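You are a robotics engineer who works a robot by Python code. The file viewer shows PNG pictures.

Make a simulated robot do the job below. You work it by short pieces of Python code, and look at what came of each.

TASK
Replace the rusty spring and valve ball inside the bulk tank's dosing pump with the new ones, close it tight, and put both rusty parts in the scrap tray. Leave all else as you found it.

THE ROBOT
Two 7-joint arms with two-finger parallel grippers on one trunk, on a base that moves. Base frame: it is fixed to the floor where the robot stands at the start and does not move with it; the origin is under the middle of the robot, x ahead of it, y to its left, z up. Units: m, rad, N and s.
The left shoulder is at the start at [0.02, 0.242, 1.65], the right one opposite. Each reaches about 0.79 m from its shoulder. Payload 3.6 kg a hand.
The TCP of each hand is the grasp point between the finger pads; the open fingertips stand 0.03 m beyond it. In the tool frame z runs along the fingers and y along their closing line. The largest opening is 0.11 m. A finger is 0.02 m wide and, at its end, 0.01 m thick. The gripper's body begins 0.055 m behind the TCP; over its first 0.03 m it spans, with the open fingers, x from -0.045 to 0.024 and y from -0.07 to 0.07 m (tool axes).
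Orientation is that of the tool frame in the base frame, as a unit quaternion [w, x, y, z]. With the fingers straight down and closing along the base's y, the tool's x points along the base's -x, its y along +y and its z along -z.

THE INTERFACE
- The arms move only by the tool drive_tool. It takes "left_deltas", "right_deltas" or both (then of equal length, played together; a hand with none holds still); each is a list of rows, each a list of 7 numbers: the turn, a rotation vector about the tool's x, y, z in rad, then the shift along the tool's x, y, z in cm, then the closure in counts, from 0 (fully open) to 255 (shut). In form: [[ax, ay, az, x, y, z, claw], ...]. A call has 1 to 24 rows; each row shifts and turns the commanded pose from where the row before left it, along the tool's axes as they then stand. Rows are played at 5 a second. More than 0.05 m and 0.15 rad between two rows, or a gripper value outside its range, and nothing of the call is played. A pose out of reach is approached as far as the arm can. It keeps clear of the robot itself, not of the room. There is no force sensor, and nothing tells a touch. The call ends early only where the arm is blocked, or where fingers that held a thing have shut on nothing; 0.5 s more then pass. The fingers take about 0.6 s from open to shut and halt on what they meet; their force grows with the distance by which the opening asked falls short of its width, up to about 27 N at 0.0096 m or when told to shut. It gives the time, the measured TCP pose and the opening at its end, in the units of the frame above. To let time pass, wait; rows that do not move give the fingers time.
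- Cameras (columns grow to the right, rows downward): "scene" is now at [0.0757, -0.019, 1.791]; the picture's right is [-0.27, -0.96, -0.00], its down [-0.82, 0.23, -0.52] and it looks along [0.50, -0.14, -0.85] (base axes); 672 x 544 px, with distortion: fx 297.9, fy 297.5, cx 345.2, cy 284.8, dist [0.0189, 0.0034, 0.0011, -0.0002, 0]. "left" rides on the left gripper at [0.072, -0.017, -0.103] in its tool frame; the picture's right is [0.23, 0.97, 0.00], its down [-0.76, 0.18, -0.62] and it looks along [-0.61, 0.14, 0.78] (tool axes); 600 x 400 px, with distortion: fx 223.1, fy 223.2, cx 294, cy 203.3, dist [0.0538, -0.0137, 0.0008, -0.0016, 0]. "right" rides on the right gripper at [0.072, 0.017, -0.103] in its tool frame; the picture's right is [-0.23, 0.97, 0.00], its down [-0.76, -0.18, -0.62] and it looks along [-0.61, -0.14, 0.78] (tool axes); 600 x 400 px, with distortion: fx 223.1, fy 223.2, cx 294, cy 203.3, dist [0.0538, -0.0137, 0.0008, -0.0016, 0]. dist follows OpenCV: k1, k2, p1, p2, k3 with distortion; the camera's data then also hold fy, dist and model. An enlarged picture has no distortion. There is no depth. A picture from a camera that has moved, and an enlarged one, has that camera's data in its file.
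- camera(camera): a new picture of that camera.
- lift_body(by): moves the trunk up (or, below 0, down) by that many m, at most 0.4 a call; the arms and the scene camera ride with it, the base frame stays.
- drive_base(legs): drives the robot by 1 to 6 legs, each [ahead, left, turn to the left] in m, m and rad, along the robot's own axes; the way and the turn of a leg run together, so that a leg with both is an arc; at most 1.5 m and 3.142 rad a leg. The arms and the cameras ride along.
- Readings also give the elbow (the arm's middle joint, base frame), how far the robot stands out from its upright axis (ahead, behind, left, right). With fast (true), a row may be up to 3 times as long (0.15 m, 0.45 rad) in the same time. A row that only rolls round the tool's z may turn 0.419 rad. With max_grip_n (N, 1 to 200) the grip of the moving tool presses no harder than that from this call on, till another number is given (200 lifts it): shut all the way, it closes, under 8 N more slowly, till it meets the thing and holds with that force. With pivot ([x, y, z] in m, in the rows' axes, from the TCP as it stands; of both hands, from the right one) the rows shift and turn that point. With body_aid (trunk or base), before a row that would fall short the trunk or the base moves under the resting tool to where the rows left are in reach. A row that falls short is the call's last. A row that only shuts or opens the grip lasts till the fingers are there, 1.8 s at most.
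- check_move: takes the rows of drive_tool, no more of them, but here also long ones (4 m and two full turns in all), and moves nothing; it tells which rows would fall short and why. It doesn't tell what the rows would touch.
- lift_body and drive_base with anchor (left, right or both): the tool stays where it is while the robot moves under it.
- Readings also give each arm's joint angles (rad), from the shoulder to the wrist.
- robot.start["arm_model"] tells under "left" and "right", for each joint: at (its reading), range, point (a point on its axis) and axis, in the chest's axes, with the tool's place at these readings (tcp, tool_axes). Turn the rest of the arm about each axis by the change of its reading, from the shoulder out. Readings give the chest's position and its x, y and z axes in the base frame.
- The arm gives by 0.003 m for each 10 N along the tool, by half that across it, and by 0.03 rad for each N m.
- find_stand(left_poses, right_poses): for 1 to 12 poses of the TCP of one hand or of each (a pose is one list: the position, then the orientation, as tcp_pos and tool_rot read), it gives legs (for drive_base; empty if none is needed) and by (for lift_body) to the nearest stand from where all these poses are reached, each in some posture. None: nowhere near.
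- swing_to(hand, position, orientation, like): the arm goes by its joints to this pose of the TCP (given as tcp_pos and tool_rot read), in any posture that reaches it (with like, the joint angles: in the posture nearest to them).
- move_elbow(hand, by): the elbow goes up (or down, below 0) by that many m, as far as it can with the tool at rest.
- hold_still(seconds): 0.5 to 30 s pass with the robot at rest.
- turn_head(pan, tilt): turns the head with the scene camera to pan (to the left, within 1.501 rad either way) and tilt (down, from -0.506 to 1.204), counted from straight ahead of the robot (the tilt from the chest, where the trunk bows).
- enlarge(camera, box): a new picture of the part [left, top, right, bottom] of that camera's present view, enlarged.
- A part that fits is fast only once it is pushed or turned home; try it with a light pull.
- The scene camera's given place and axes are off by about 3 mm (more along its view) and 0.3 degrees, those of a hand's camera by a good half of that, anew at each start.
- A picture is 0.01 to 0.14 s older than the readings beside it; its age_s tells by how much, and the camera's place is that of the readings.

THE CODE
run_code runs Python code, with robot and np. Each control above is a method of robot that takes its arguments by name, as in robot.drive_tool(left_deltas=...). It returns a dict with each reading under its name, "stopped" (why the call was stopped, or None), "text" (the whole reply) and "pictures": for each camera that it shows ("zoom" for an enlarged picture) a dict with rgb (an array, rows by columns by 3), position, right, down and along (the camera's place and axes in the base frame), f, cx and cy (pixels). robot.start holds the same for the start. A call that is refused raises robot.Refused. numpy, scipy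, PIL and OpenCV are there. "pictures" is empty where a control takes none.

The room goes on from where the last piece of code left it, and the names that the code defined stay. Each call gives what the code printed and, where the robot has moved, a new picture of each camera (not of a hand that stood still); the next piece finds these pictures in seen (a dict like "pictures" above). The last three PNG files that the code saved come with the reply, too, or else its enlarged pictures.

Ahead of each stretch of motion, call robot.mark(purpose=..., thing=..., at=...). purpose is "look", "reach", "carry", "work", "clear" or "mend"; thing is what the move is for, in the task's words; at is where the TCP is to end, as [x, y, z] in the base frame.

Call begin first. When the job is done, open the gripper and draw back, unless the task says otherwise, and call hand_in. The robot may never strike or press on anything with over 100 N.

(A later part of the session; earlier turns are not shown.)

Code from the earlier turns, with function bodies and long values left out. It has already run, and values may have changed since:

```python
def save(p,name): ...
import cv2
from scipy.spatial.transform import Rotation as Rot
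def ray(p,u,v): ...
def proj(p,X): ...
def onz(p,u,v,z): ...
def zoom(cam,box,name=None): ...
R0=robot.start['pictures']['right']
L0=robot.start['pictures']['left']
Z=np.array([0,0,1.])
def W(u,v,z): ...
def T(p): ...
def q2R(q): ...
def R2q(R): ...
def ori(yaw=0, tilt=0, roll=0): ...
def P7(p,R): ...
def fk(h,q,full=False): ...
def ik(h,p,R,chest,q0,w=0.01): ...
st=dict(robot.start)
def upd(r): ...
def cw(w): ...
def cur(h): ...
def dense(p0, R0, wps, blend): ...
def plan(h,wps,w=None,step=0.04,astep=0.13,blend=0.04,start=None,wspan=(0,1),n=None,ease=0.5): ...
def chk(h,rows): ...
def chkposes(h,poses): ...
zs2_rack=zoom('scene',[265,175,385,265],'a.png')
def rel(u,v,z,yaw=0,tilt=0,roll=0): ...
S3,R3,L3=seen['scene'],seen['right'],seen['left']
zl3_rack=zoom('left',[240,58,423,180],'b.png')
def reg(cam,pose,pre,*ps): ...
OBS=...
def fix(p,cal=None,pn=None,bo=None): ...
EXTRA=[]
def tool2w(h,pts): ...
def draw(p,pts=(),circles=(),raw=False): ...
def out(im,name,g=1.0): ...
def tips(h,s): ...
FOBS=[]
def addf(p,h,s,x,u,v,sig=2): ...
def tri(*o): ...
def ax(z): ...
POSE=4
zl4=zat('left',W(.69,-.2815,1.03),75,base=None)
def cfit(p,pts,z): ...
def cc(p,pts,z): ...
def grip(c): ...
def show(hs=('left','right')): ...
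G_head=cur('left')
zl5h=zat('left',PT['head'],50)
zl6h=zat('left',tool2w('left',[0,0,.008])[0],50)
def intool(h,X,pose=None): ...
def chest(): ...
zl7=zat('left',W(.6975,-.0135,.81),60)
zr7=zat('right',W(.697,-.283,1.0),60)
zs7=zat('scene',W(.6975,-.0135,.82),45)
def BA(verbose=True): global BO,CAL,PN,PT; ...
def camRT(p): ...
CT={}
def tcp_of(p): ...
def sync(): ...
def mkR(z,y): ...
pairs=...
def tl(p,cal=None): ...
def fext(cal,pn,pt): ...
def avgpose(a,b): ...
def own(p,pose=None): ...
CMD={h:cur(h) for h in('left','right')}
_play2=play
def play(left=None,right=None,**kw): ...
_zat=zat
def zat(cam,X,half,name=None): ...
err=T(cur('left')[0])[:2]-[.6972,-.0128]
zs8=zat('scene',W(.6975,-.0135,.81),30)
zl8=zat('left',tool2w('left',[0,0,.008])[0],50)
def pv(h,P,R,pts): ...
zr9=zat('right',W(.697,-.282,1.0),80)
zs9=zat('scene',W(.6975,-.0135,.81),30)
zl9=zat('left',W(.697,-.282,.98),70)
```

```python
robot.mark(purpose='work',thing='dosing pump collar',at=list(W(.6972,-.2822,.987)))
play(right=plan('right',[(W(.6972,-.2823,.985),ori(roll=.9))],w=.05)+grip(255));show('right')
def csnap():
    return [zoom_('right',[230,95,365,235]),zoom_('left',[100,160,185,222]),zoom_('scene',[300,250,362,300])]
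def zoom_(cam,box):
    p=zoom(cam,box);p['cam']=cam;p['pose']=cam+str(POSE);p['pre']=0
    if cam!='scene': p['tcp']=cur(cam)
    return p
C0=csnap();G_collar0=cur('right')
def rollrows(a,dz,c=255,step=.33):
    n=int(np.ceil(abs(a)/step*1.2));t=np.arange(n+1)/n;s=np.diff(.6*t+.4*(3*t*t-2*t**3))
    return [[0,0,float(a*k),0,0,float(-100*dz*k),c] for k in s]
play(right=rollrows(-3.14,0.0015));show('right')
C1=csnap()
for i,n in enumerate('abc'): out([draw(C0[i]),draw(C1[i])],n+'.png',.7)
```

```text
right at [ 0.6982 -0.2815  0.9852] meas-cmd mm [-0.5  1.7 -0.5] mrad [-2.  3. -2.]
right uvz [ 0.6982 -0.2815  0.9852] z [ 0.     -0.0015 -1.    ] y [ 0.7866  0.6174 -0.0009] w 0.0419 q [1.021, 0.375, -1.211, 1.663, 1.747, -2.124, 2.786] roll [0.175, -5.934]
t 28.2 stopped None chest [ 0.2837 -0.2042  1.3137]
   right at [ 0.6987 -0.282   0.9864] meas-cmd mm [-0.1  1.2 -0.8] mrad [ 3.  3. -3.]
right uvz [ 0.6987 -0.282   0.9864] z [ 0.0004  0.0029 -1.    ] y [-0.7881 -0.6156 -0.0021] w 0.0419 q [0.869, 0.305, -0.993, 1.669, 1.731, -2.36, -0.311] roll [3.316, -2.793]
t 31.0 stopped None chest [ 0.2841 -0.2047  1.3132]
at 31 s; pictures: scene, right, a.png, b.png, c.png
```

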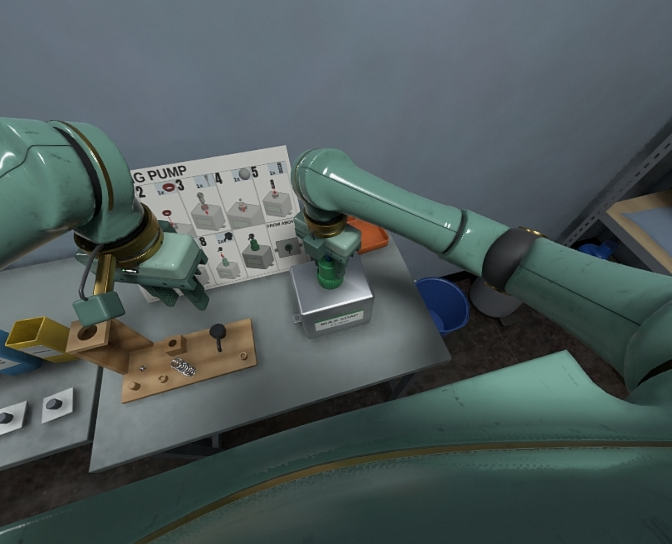

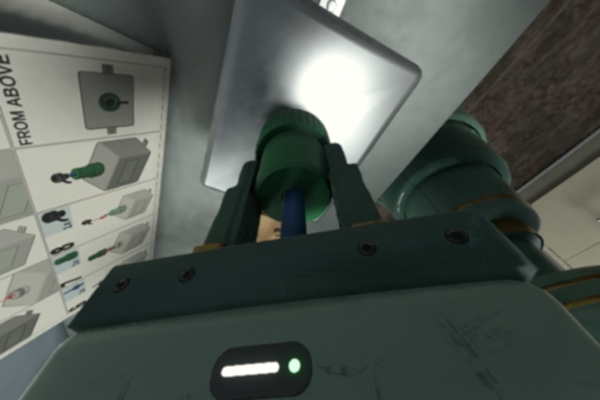

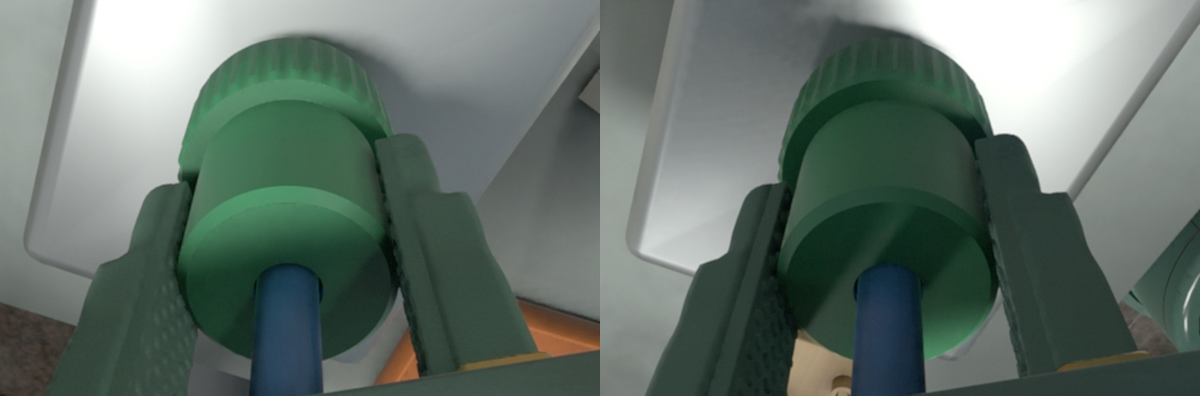

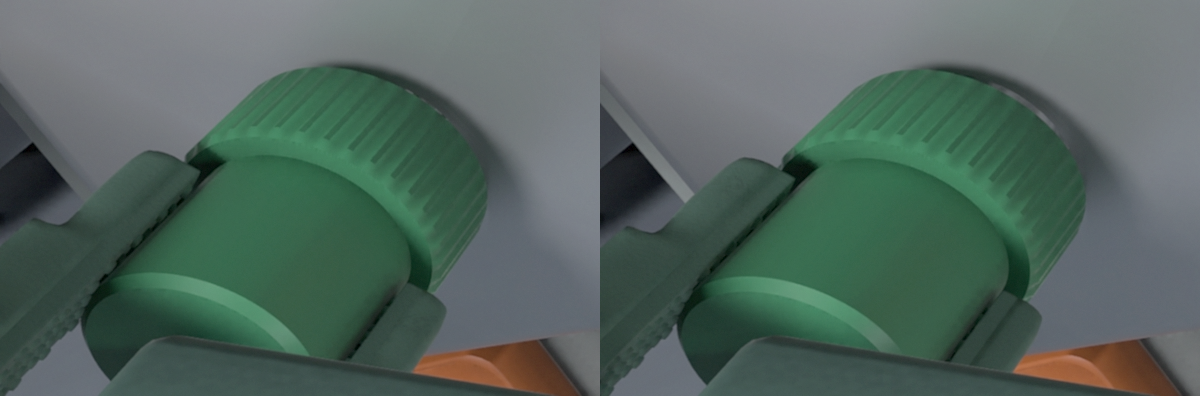

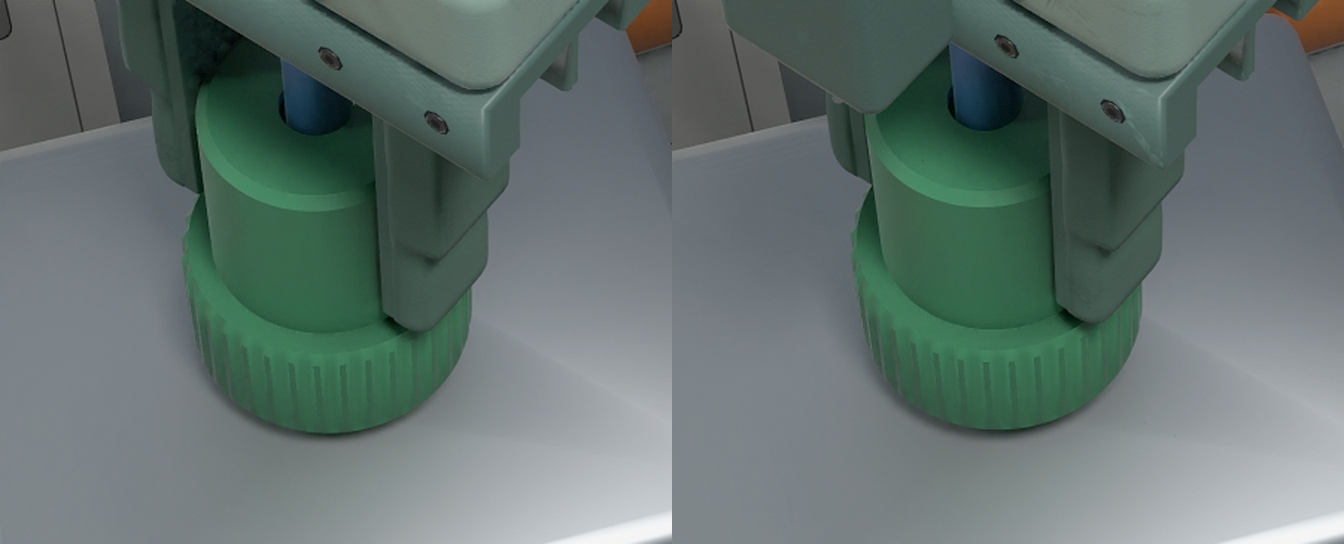

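```python
play(right=rollrows(-2.55,0.003));show('right')
C2=csnap()
for i,n in enumerate('abc'): out([draw(C0[i]),draw(C2[i])],n+'.png',.7)
```

```text
right at [ 0.6984 -0.2809  0.9882] meas-cmd mm [-0.3  2.3 -2. ] mrad [-1.  3.  2.]
right uvz [ 0.6984 -0.2809  0.9882] z [ 0.0006 -0.001  -1.    ] y [0.9971 0.0759 0.0006] w 0.0419 q [0.812, 0.262, -0.908, 1.67, 1.738, -2.477, -2.829] roll [5.934, -0.175]
t 33.3 stopped None chest [ 0.2846 -0.2048  1.313 ]
at 33 s; pictures: scene, right, a.png, b.png, c.png
```

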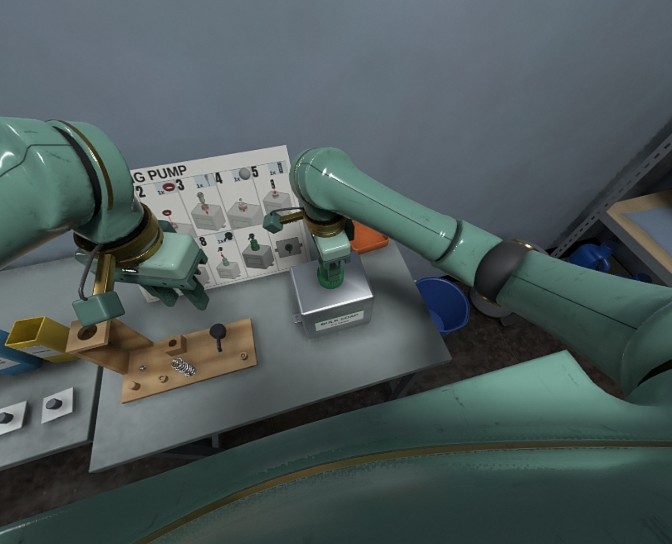

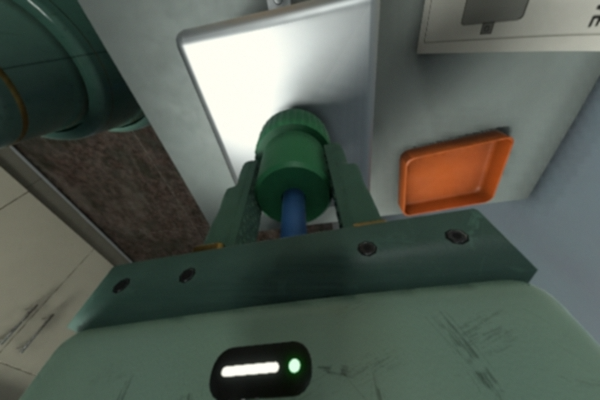

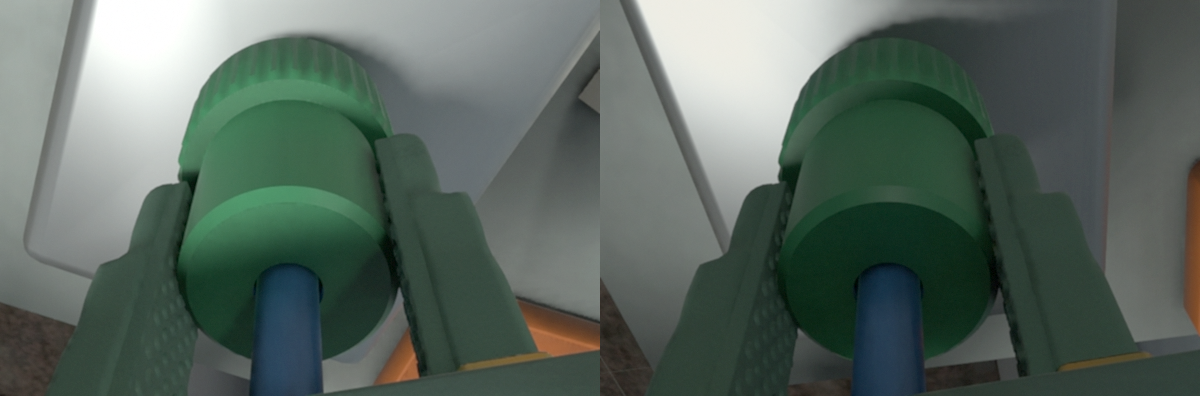

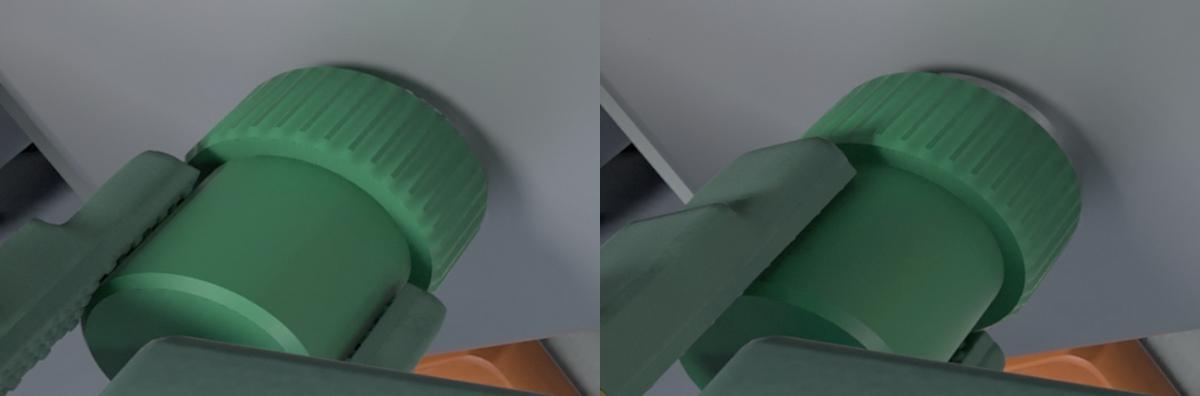

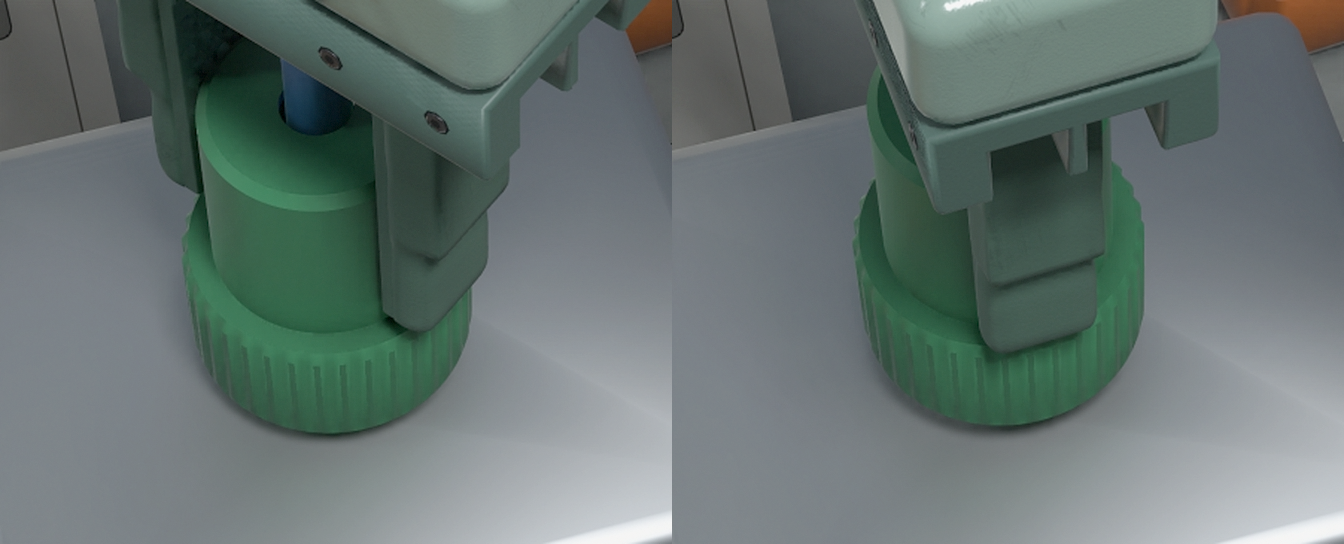

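```python
zr_tray=zoom_('right',[385,120,530,220])
def shift(a,b,box):
    g=lambda p:cv2.GaussianBlur(np.asarray(p['rgb']).astype(np.float32),(0,0),1.0)
    f=lambda p:(lambda im:np.clip((im[...,1]-.5*(im[...,0]+im[...,2]))/(im.sum(2)+20),0,.1))(g(p)).astype(np.float32)
    l,t,r_,b_=box;m=cv2.matchTemplate(f(b),f(a)[t:b_,l:r_],cv2.TM_SQDIFF);y,x=np.unravel_index(m.argmin(),m.shape)
    sp=lambda v:(v[0]-v[2])/(2*(v[0]-2*v[1]+v[2]))
    return np.array([x-l+sp(m[y,x-1:x+2]),y-t+sp(m[y-1:y+2,x])])
def crise(C):
    s=shift(C0[2],C[2],(190,370,470,450));X=W(.672,-.278,.921);k=(proj(fix(C0[2]),X+.001*Z)-proj(fix(C0[2]),X))[0]
    s2=shift(C0[1],C[1],(300,50,510,200));X=W(.68,-.26,.921);k2=(proj(fix(C0[1]),X+.001*Z)-proj(fix(C0[1]),X))[0]
    print('rise mm scene',round(s[1]/k[1],2),'left',round(s2@k2/(k2@k2),2),s,s2)
crise(C1);crise(C2)
o=cw(.056)
play(right=grip(o)+rollrows(5.6,-0.0015,o,step=.40)+grip(255));show('right')
play(right=rollrows(-2.8,0.004));show('right')
C3=csnap();crise(C3)
for i,n in enumerate('abc'): out([draw(C0[i]),draw(C3[i])],n+'.png',.7)
```

```text
rise mm scene 1.32 left 1.24 [-2.087  -3.4918] [-2.3561  3.0227]
rise mm scene 2.95 left 3.01 [ 0.4747 -7.8297] [-6.5913  6.603 ]
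   right at [ 0.6983 -0.282   0.9904] meas-cmd mm [-0.4  1.1  1.7] mrad [-4.  4. -1.]
right uvz [ 0.6983 -0.282   0.9904] z [-0.0005 -0.0034 -1.    ] y [ 0.7271  0.6865 -0.0027] w 0.0419 q [1.127, 0.403, -1.337, 1.67, 1.78, -2.007, 2.683] roll [0.349, -5.76]
t 38.4 stopped None chest [ 0.2842 -0.2052  1.313 ]
   right at [ 0.6978 -0.2827  0.9913] meas-cmd mm [-0.9  0.5 -1.4] mrad [2. 1. 3.]
right uvz [ 0.6978 -0.2827  0.9913] z [ 0.0024  0.0029 -1.    ] y [-0.9136 -0.4065 -0.0034] w 0.0419 q [0.965, 0.356, -1.122, 1.677, 1.754, -2.224, -0.08] roll [3.142, -2.967]
t 41.0 stopped None chest [ 0.285  -0.2041  1.3125]
rise mm scene 3.78 left 4.57 [ -0.5525 -10.0312] [-9.8527 10.1621]
at 41 s; pictures: scene, right, a.png, b.png, c.png
```

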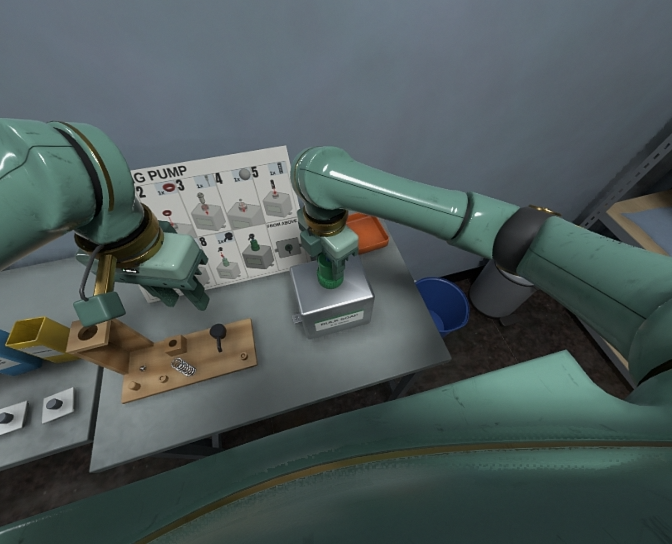

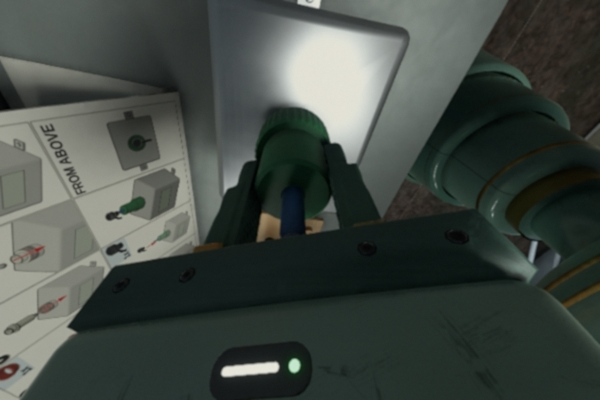

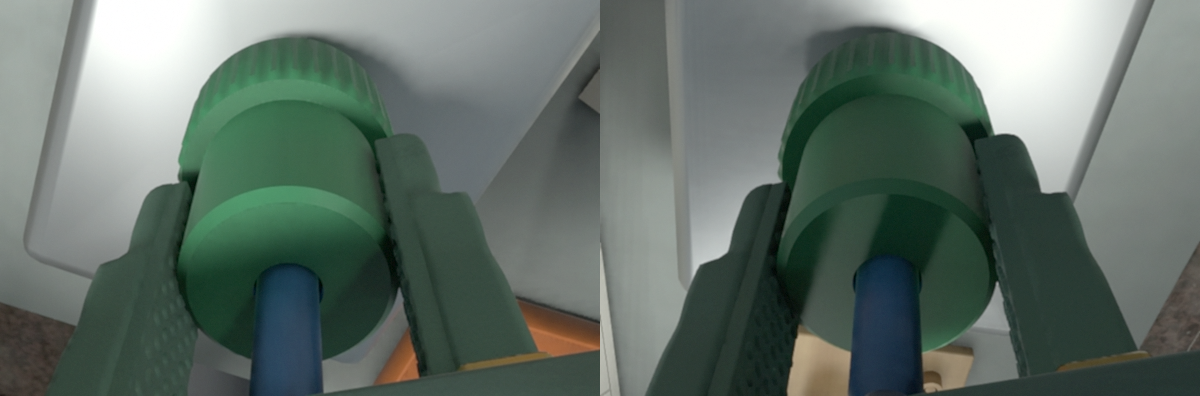

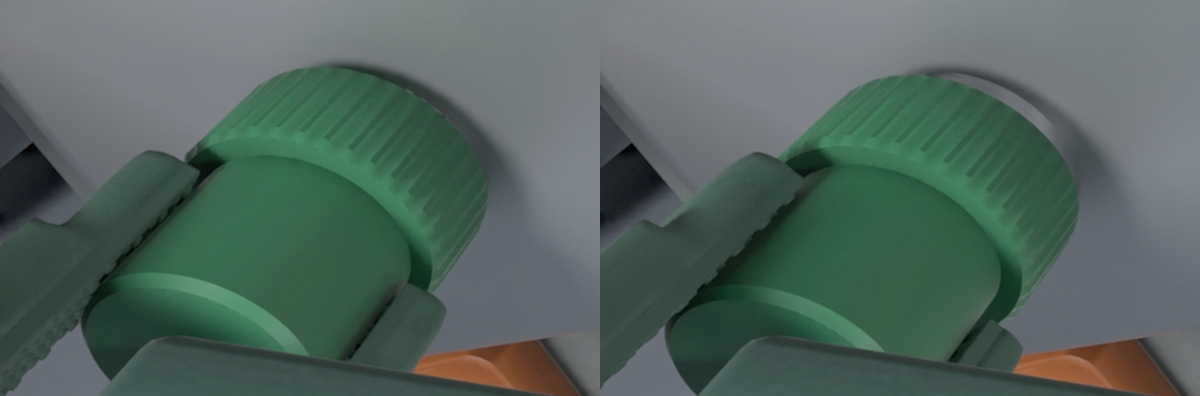

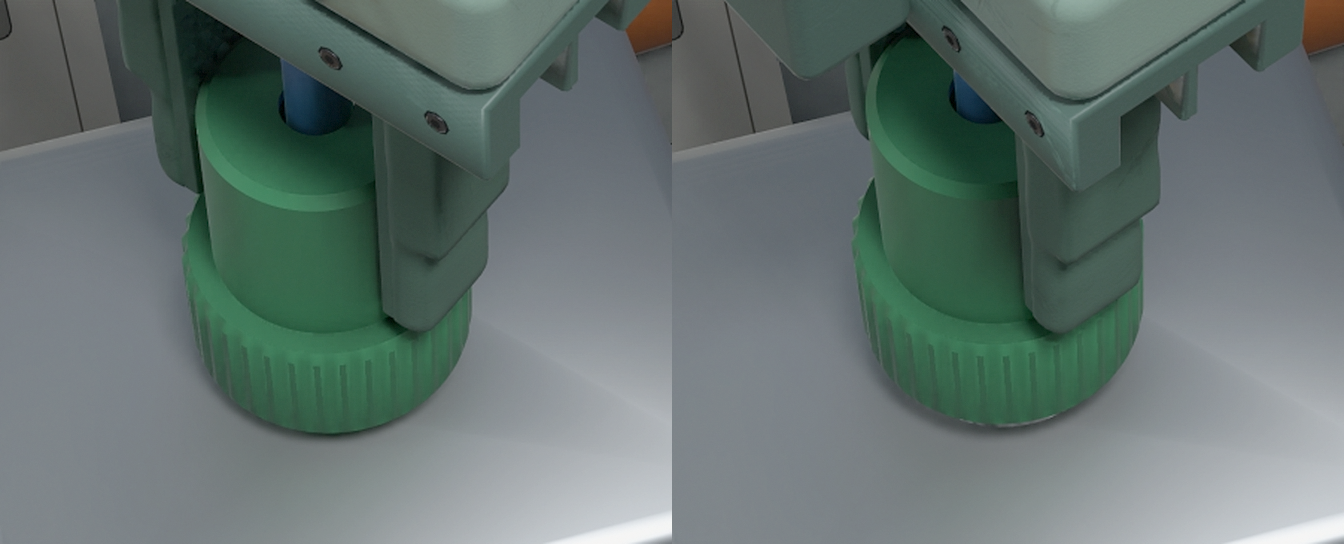

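```python
play(right=rollrows(-2.75,0.0016));show('right')
C4=csnap();crise(C4)
for i,n in enumerate('abc'): out([draw(C3[i]),draw(C4[i])],n+'.png',.7)
```

```text
right at [ 0.6983 -0.2824  0.9927] meas-cmd mm [-0.4  0.8 -1.6] mrad [-1.  6.  0.]
right uvz [ 0.6983 -0.2824  0.9927] z [-0.0024 -0.0002 -1.    ] y [ 0.9997  0.0244 -0.0024] w 0.0419 q [0.803, 0.25, -0.887, 1.672, 1.756, -2.519, -2.758] roll [5.934, -0.349]
t 43.3 stopped None chest [ 0.2846 -0.2047  1.3145]
rise mm scene 5.81 left 5.66 [ -2.3335 -15.4064] [-9.2517 15.2071]
at 43 s; pictures: scene, right, a.png, b.png, c.png
```

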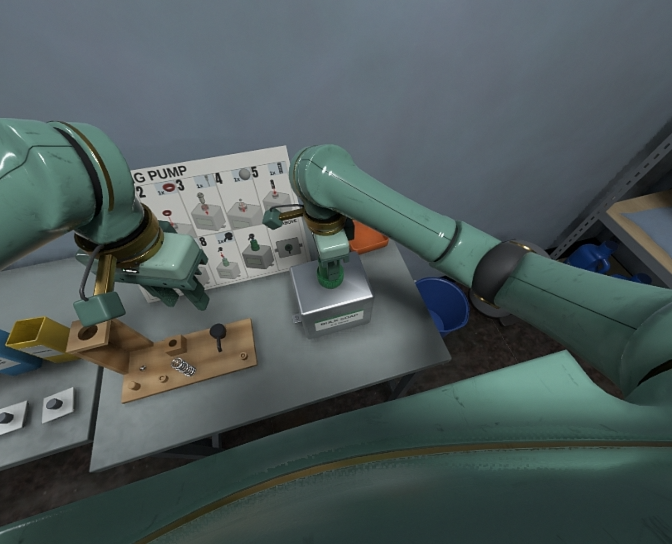

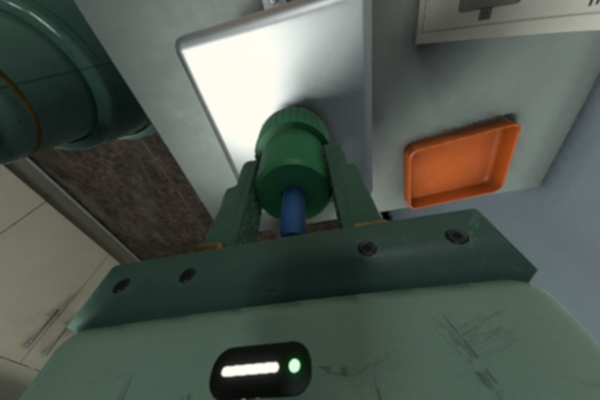

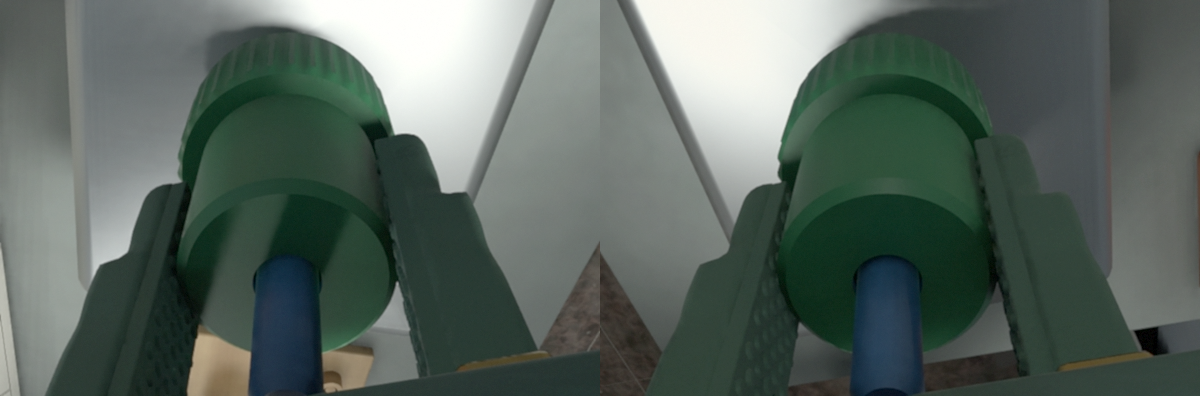

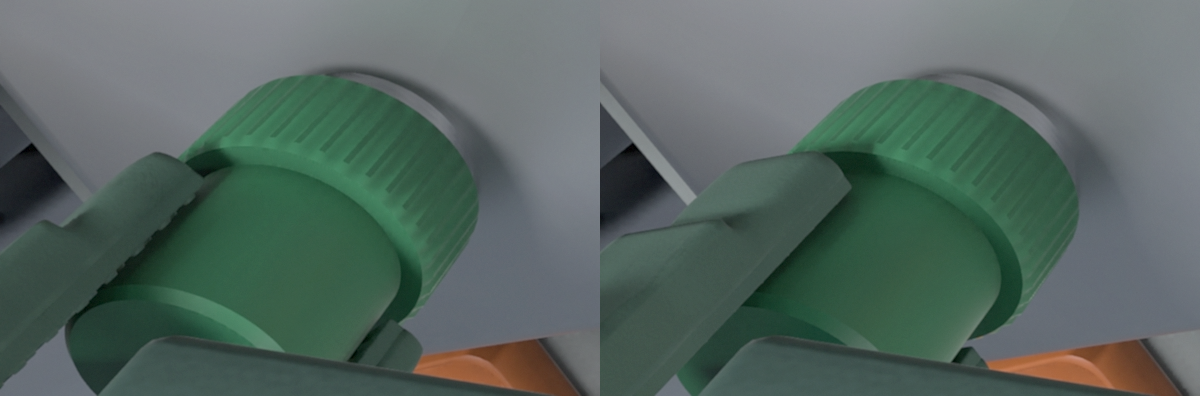

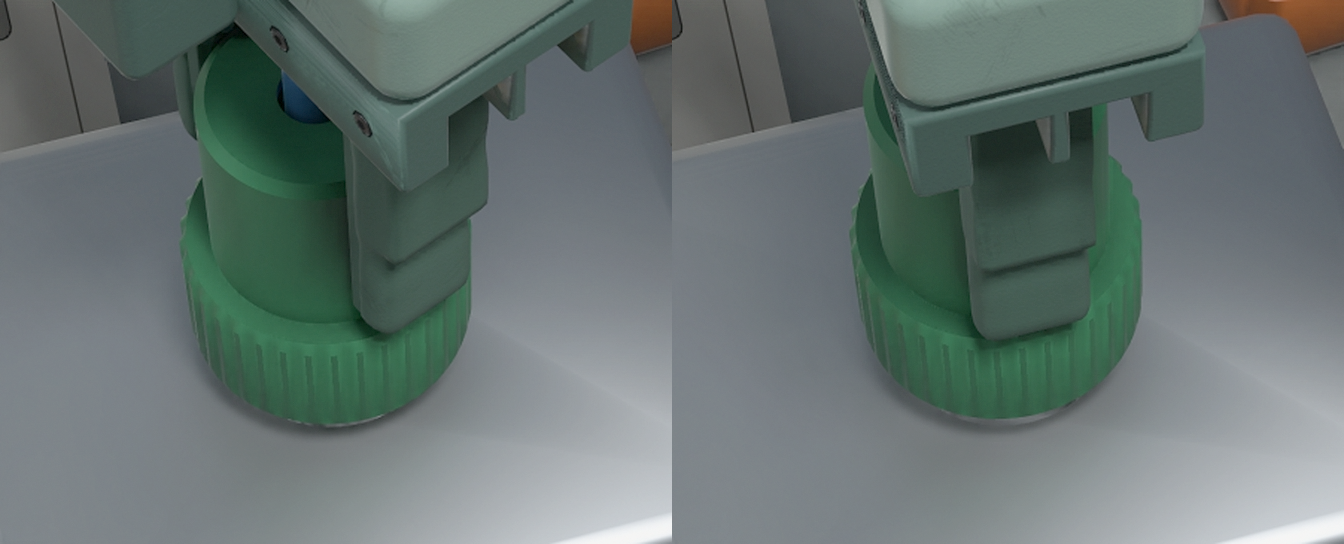

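```python
play(right=grip(o)+rollrows(5.5,-0.004,o,step=.40)+grip(255));show('right')
C5=csnap();crise(C5)
play(right=rollrows(-2.0,0.0045));show('right')
C6=csnap();crise(C6)
for i,n in enumerate('abc'): out([draw(C5[i]),draw(C6[i])],n+'.png',.7)
```

```text
right at [ 0.6991 -0.2831  0.9904] meas-cmd mm [0.4 0.  0.1] mrad [-3.  3. -3.]
right uvz [ 0.6991 -0.2831  0.9904] z [ 0.0007 -0.0025 -1.    ] y [ 0.6934  0.7206 -0.0013] w 0.0419 q [1.117, 0.401, -1.323, 1.672, 1.78, -2.023, 2.642] roll [0.349, -5.76]
t 48.5 stopped None chest [ 0.2845 -0.2049  1.3128]
rise mm scene 5.93 left 5.41 [ -2.4337 -15.7447] [-9.1688 14.2348]
   right at [ 0.6981 -0.2825  0.9916] meas-cmd mm [-0.6  0.7 -3.2] mrad [1. 0. 2.]
right uvz [ 0.6981 -0.2825  0.9916] z [ 0.0033  0.0011 -1.    ] y [-0.9454  0.3259 -0.0027] w 0.0419 q [1.014, 0.374, -1.183, 1.679, 1.765, -2.162, 0.663] roll [2.443, -3.84]
t 50.5 stopped None chest [ 0.2848 -0.2043  1.3129]
rise mm scene 6.92 left 6.85 [ -0.5212 -18.3668] [-13.3402  16.4962]
at 50 s; pictures: scene, right, a.png, b.png, c.png
```

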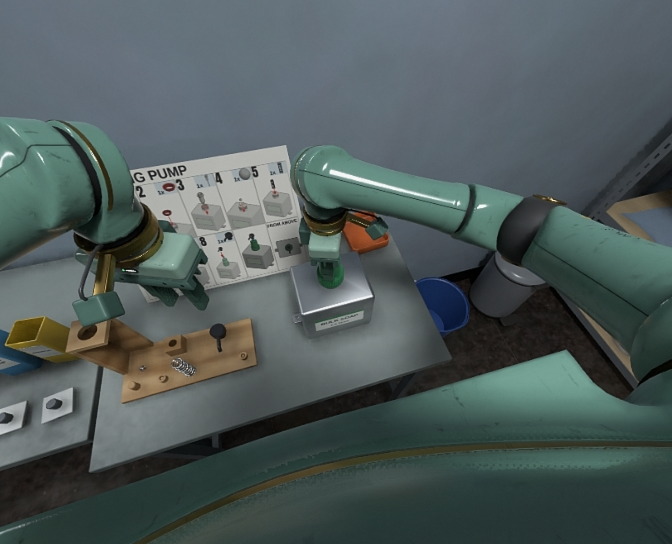

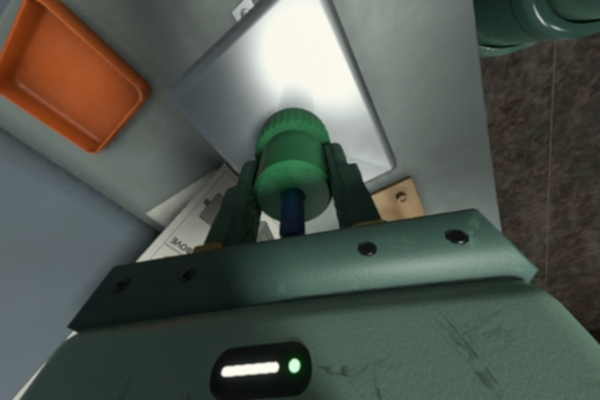

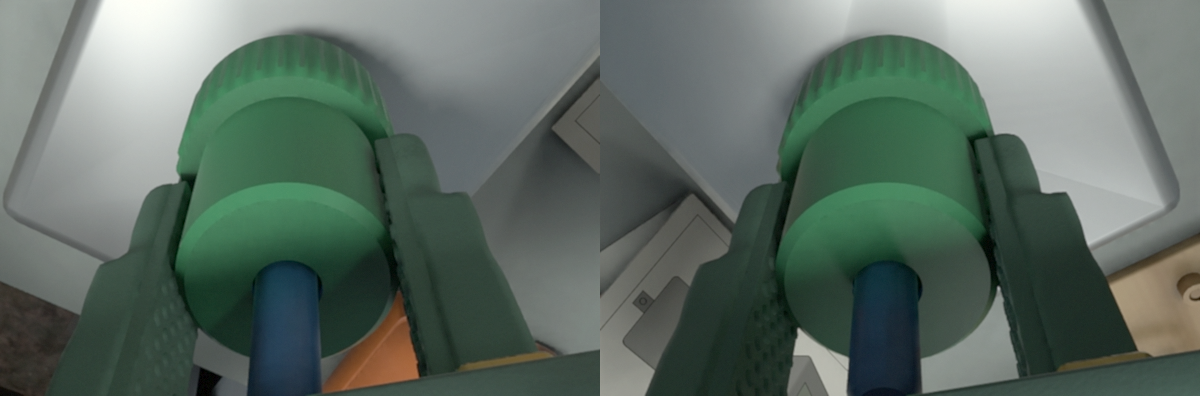

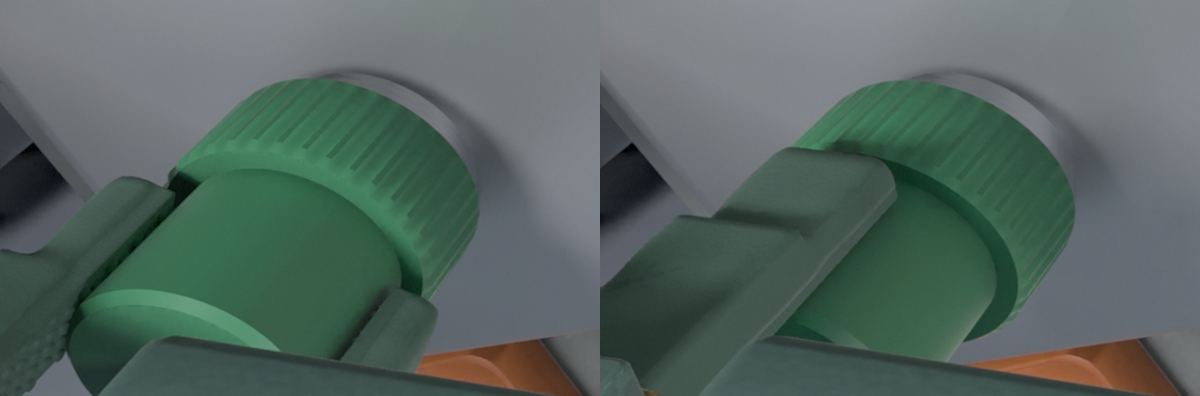

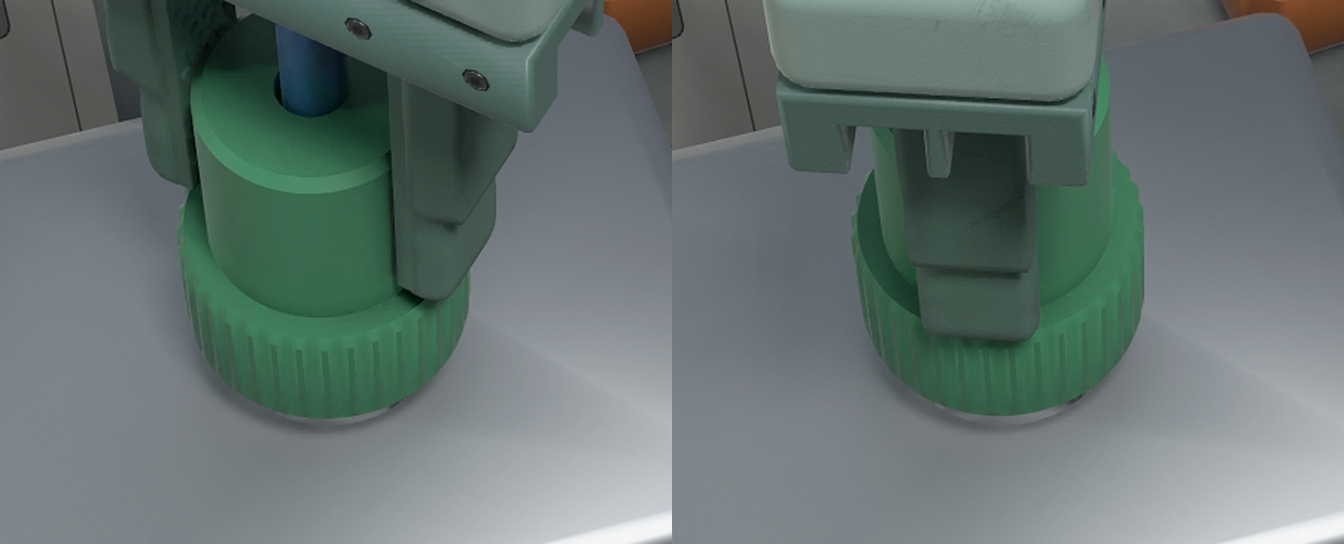

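```python
zr_tray2=zoom_('right',[0,0,240,160])
play(right=rollrows(-1.75,0.0009));show('right')
C7=csnap();crise(C7);turned=14.99
if cur('right')[0][2]-CMD['right'][0][2]<-0.0018:
    play(right=rollrows(-1.75,0.0009));show('right');C7=csnap();crise(C7);turned+=1.75
print(turned)
for i,n in enumerate('abc'): out([draw(C6[i]),draw(C7[i])],n+'.png',.7)
```

```text
right at [ 0.6988 -0.282   0.9926] meas-cmd mm [ 0.1  1.2 -3.1] mrad [2. 6. 0.]
right uvz [ 0.6988 -0.282   0.9926] z [-0.0029  0.0024 -1.    ] y [-0.1539 -0.9881 -0.002 ] w 0.0419 q [0.899, 0.318, -1.023, 1.676, 1.759, -2.347, -1.047] roll [4.189, -2.094]
t 52.2 stopped None chest [ 0.2846 -0.2044  1.3132]
rise mm scene 7.61 left 7.65 [ -0.987  -20.1899] [-14.17   19.089]
   right at [ 0.6976 -0.2822  0.9924] meas-cmd mm [-1.1  0.9 -4.2] mrad [-0.  2.  1.]
right uvz [ 0.6976 -0.2822  0.9924] z [ 0.0014  0.     -1.    ] y [0.9997 0.025  0.0014] w 0.0419 q [0.831, 0.274, -0.927, 1.677, 1.756, -2.466, -2.77] roll [5.934, -0.349]
t 53.9 stopped None chest [ 0.2832 -0.2044  1.3126]
rise mm scene 7.78 left 8.53 [ -1.2697 -20.6432] [-16.1819  20.9347]
16.740000000000002
at 54 s; pictures: scene, right, a.png, b.png, c.png
```

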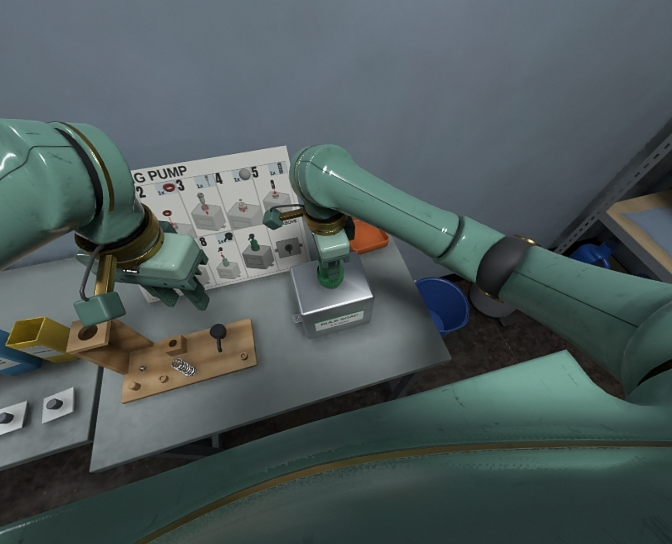

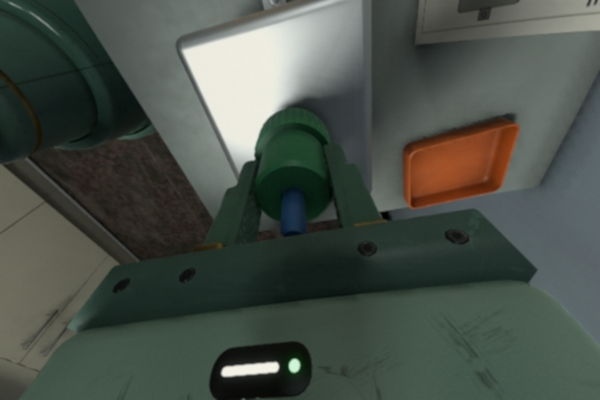

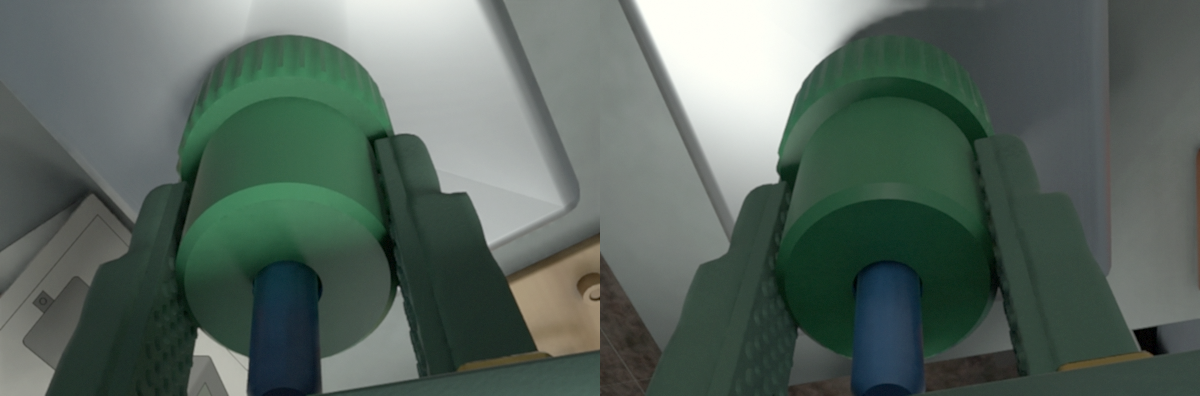

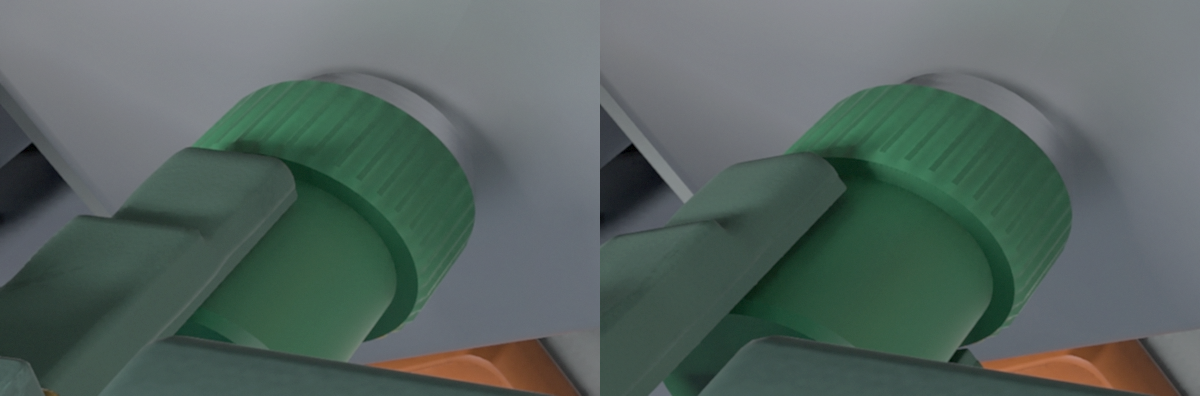

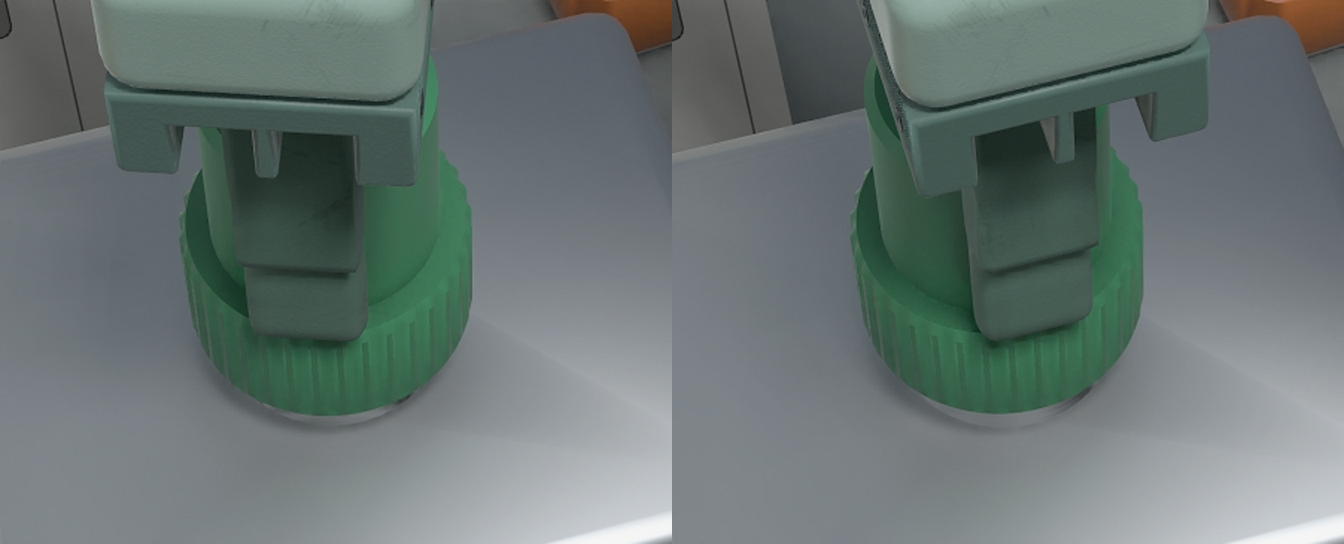

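```python
play(right=grip(o)+rollrows(5.5,-0.0038,o,step=.40)+grip(255));show('right')
C8=csnap();crise(C8)
play(right=rollrows(-2.3,0.0048));show('right');turned+=2.3
C9=csnap();crise(C9)
for i,n in enumerate('abc'): out([draw(C8[i]),draw(C9[i])],n+'.png',.7)
```

```text
right at [ 0.6976 -0.2818  0.9928] meas-cmd mm [-1.1  1.4  0. ] mrad [-1.  2. -4.]
right uvz [ 0.6976 -0.2818  0.9928] z [ 0.0018 -0.0002 -1.    ] y [0.6943 0.7197 0.0011] w 0.0419 q [1.171, 0.414, -1.388, 1.677, 1.792, -1.955, 2.63] roll [0.349, -5.76]
t 59.0 stopped None chest [ 0.2842 -0.2063  1.3123]
rise mm scene 9.5 left 8.29 [ -3.1856 -25.195 ] [-13.4537  22.3225]
   right at [ 0.6994 -0.2824  0.9978] meas-cmd mm [0.7 0.7 0.2] mrad [1. 1. 2.]
right uvz [ 0.6994 -0.2824  0.9978] z [ 0.0021  0.0012 -1.    ] y [-0.9995  0.0323 -0.0021] w 0.0419 q [1.03, 0.377, -1.187, 1.682, 1.784, -2.168, 0.374] roll [2.618, -3.491]
t 61.2 stopped None chest [ 0.284  -0.2051  1.3134]
rise mm scene 14.91 left 13.8 [ -6.7118 -39.5695] [-22.3869  37.1894]
at 61 s; pictures: scene, right, a.png, b.png, c.png
```

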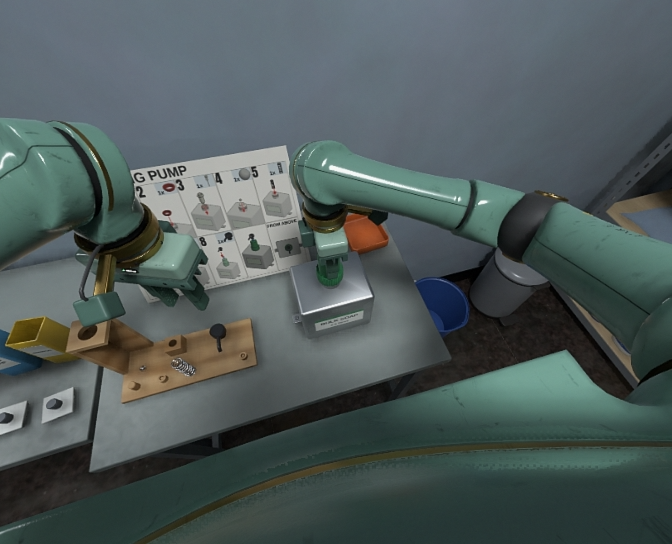

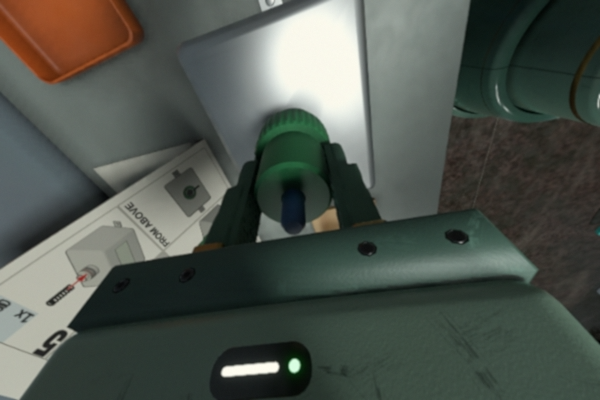

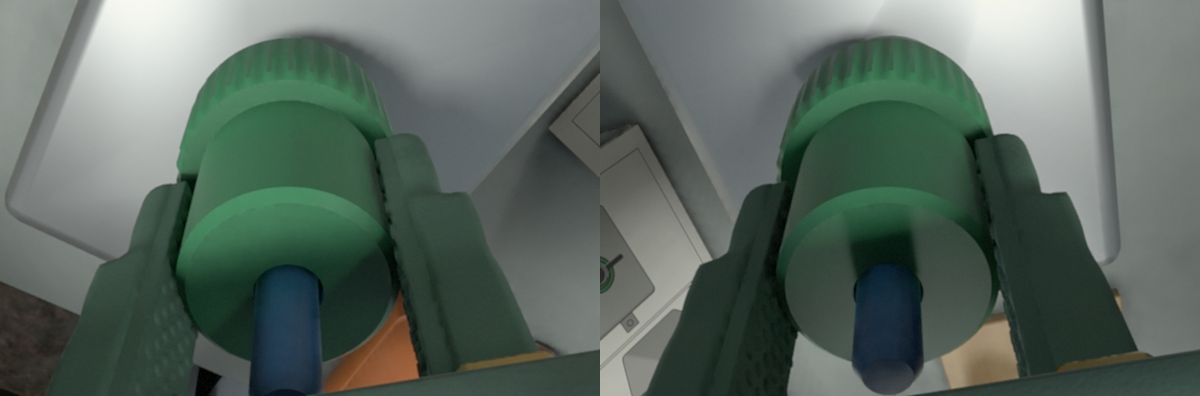

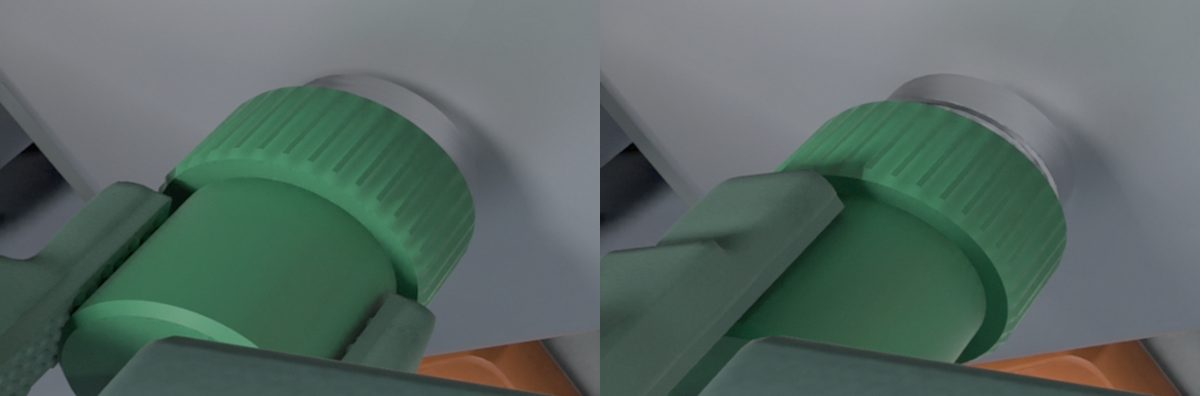

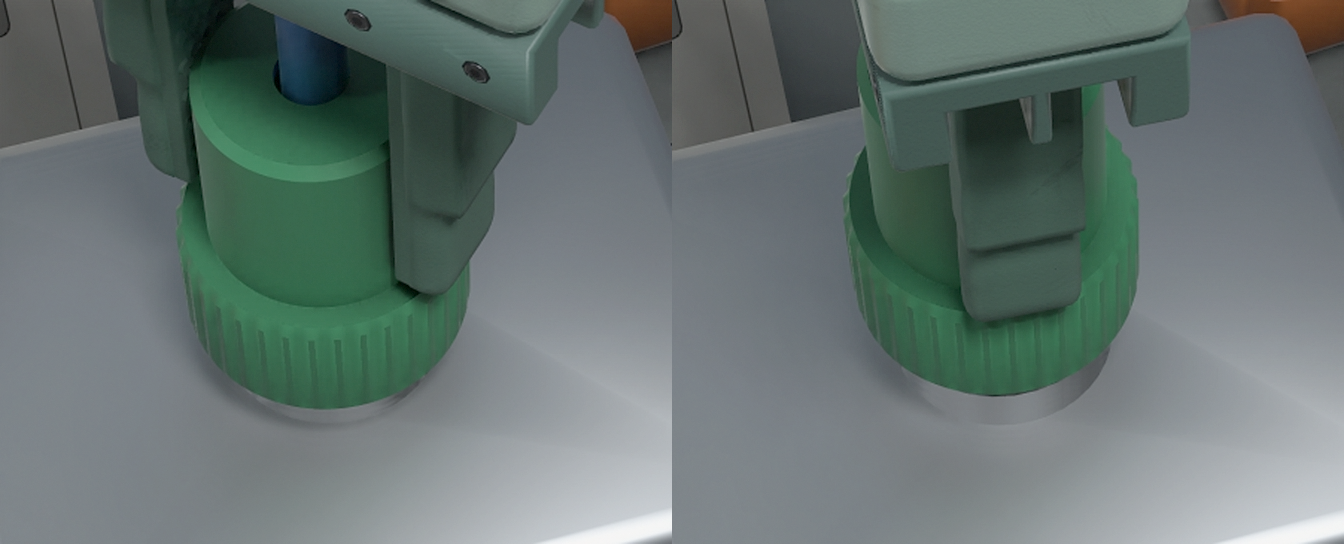

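```python
zs_corner=zoom_('scene',[425,338,475,378])
robot.mark(purpose='carry',thing='dosing pump collar',at=list(W(.585,-.445,.845)))
Rc=ori(roll=-1.54)
play(right=plan('right',[(W(.6980,-.2823,1.03),Rc),(W(.6980,-.2823,1.115),Rc)],step=.02));show('right')
zs10=zoom_('scene',[290,215,376,295]);zl10=zoom_('left',[70,150,190,230]);zr10=zoom_('right',[215,40,395,160])
out(draw(zs10),'a.png',.7);out([draw(zl10),draw(zr10)],'b.png',.7)
out([draw(C0[2],circles=[(W(.697,-.2823,z),.027) for z in(.921,.9485)]),draw(zs_corner)],'c.png',.7)
```

```text
right at [ 0.6967 -0.2826  1.1146] meas-cmd mm [-0.4  0.3 -0.2] mrad [ 3. -0. -2.]
right uvz [ 0.6967 -0.2826  1.1146] z [ 0.0019  0.0018 -1.    ] y [-0.9994  0.035  -0.0018] w 0.0419 q [1.347, 0.414, -1.248, 1.773, 2.187, -2.292, 0.597] roll [3.316, -3.84]
t 63.3 stopped None chest [ 0.2838 -0.2049  1.3138]
at 63 s; pictures: scene, right, a.png, b.png, c.png
```

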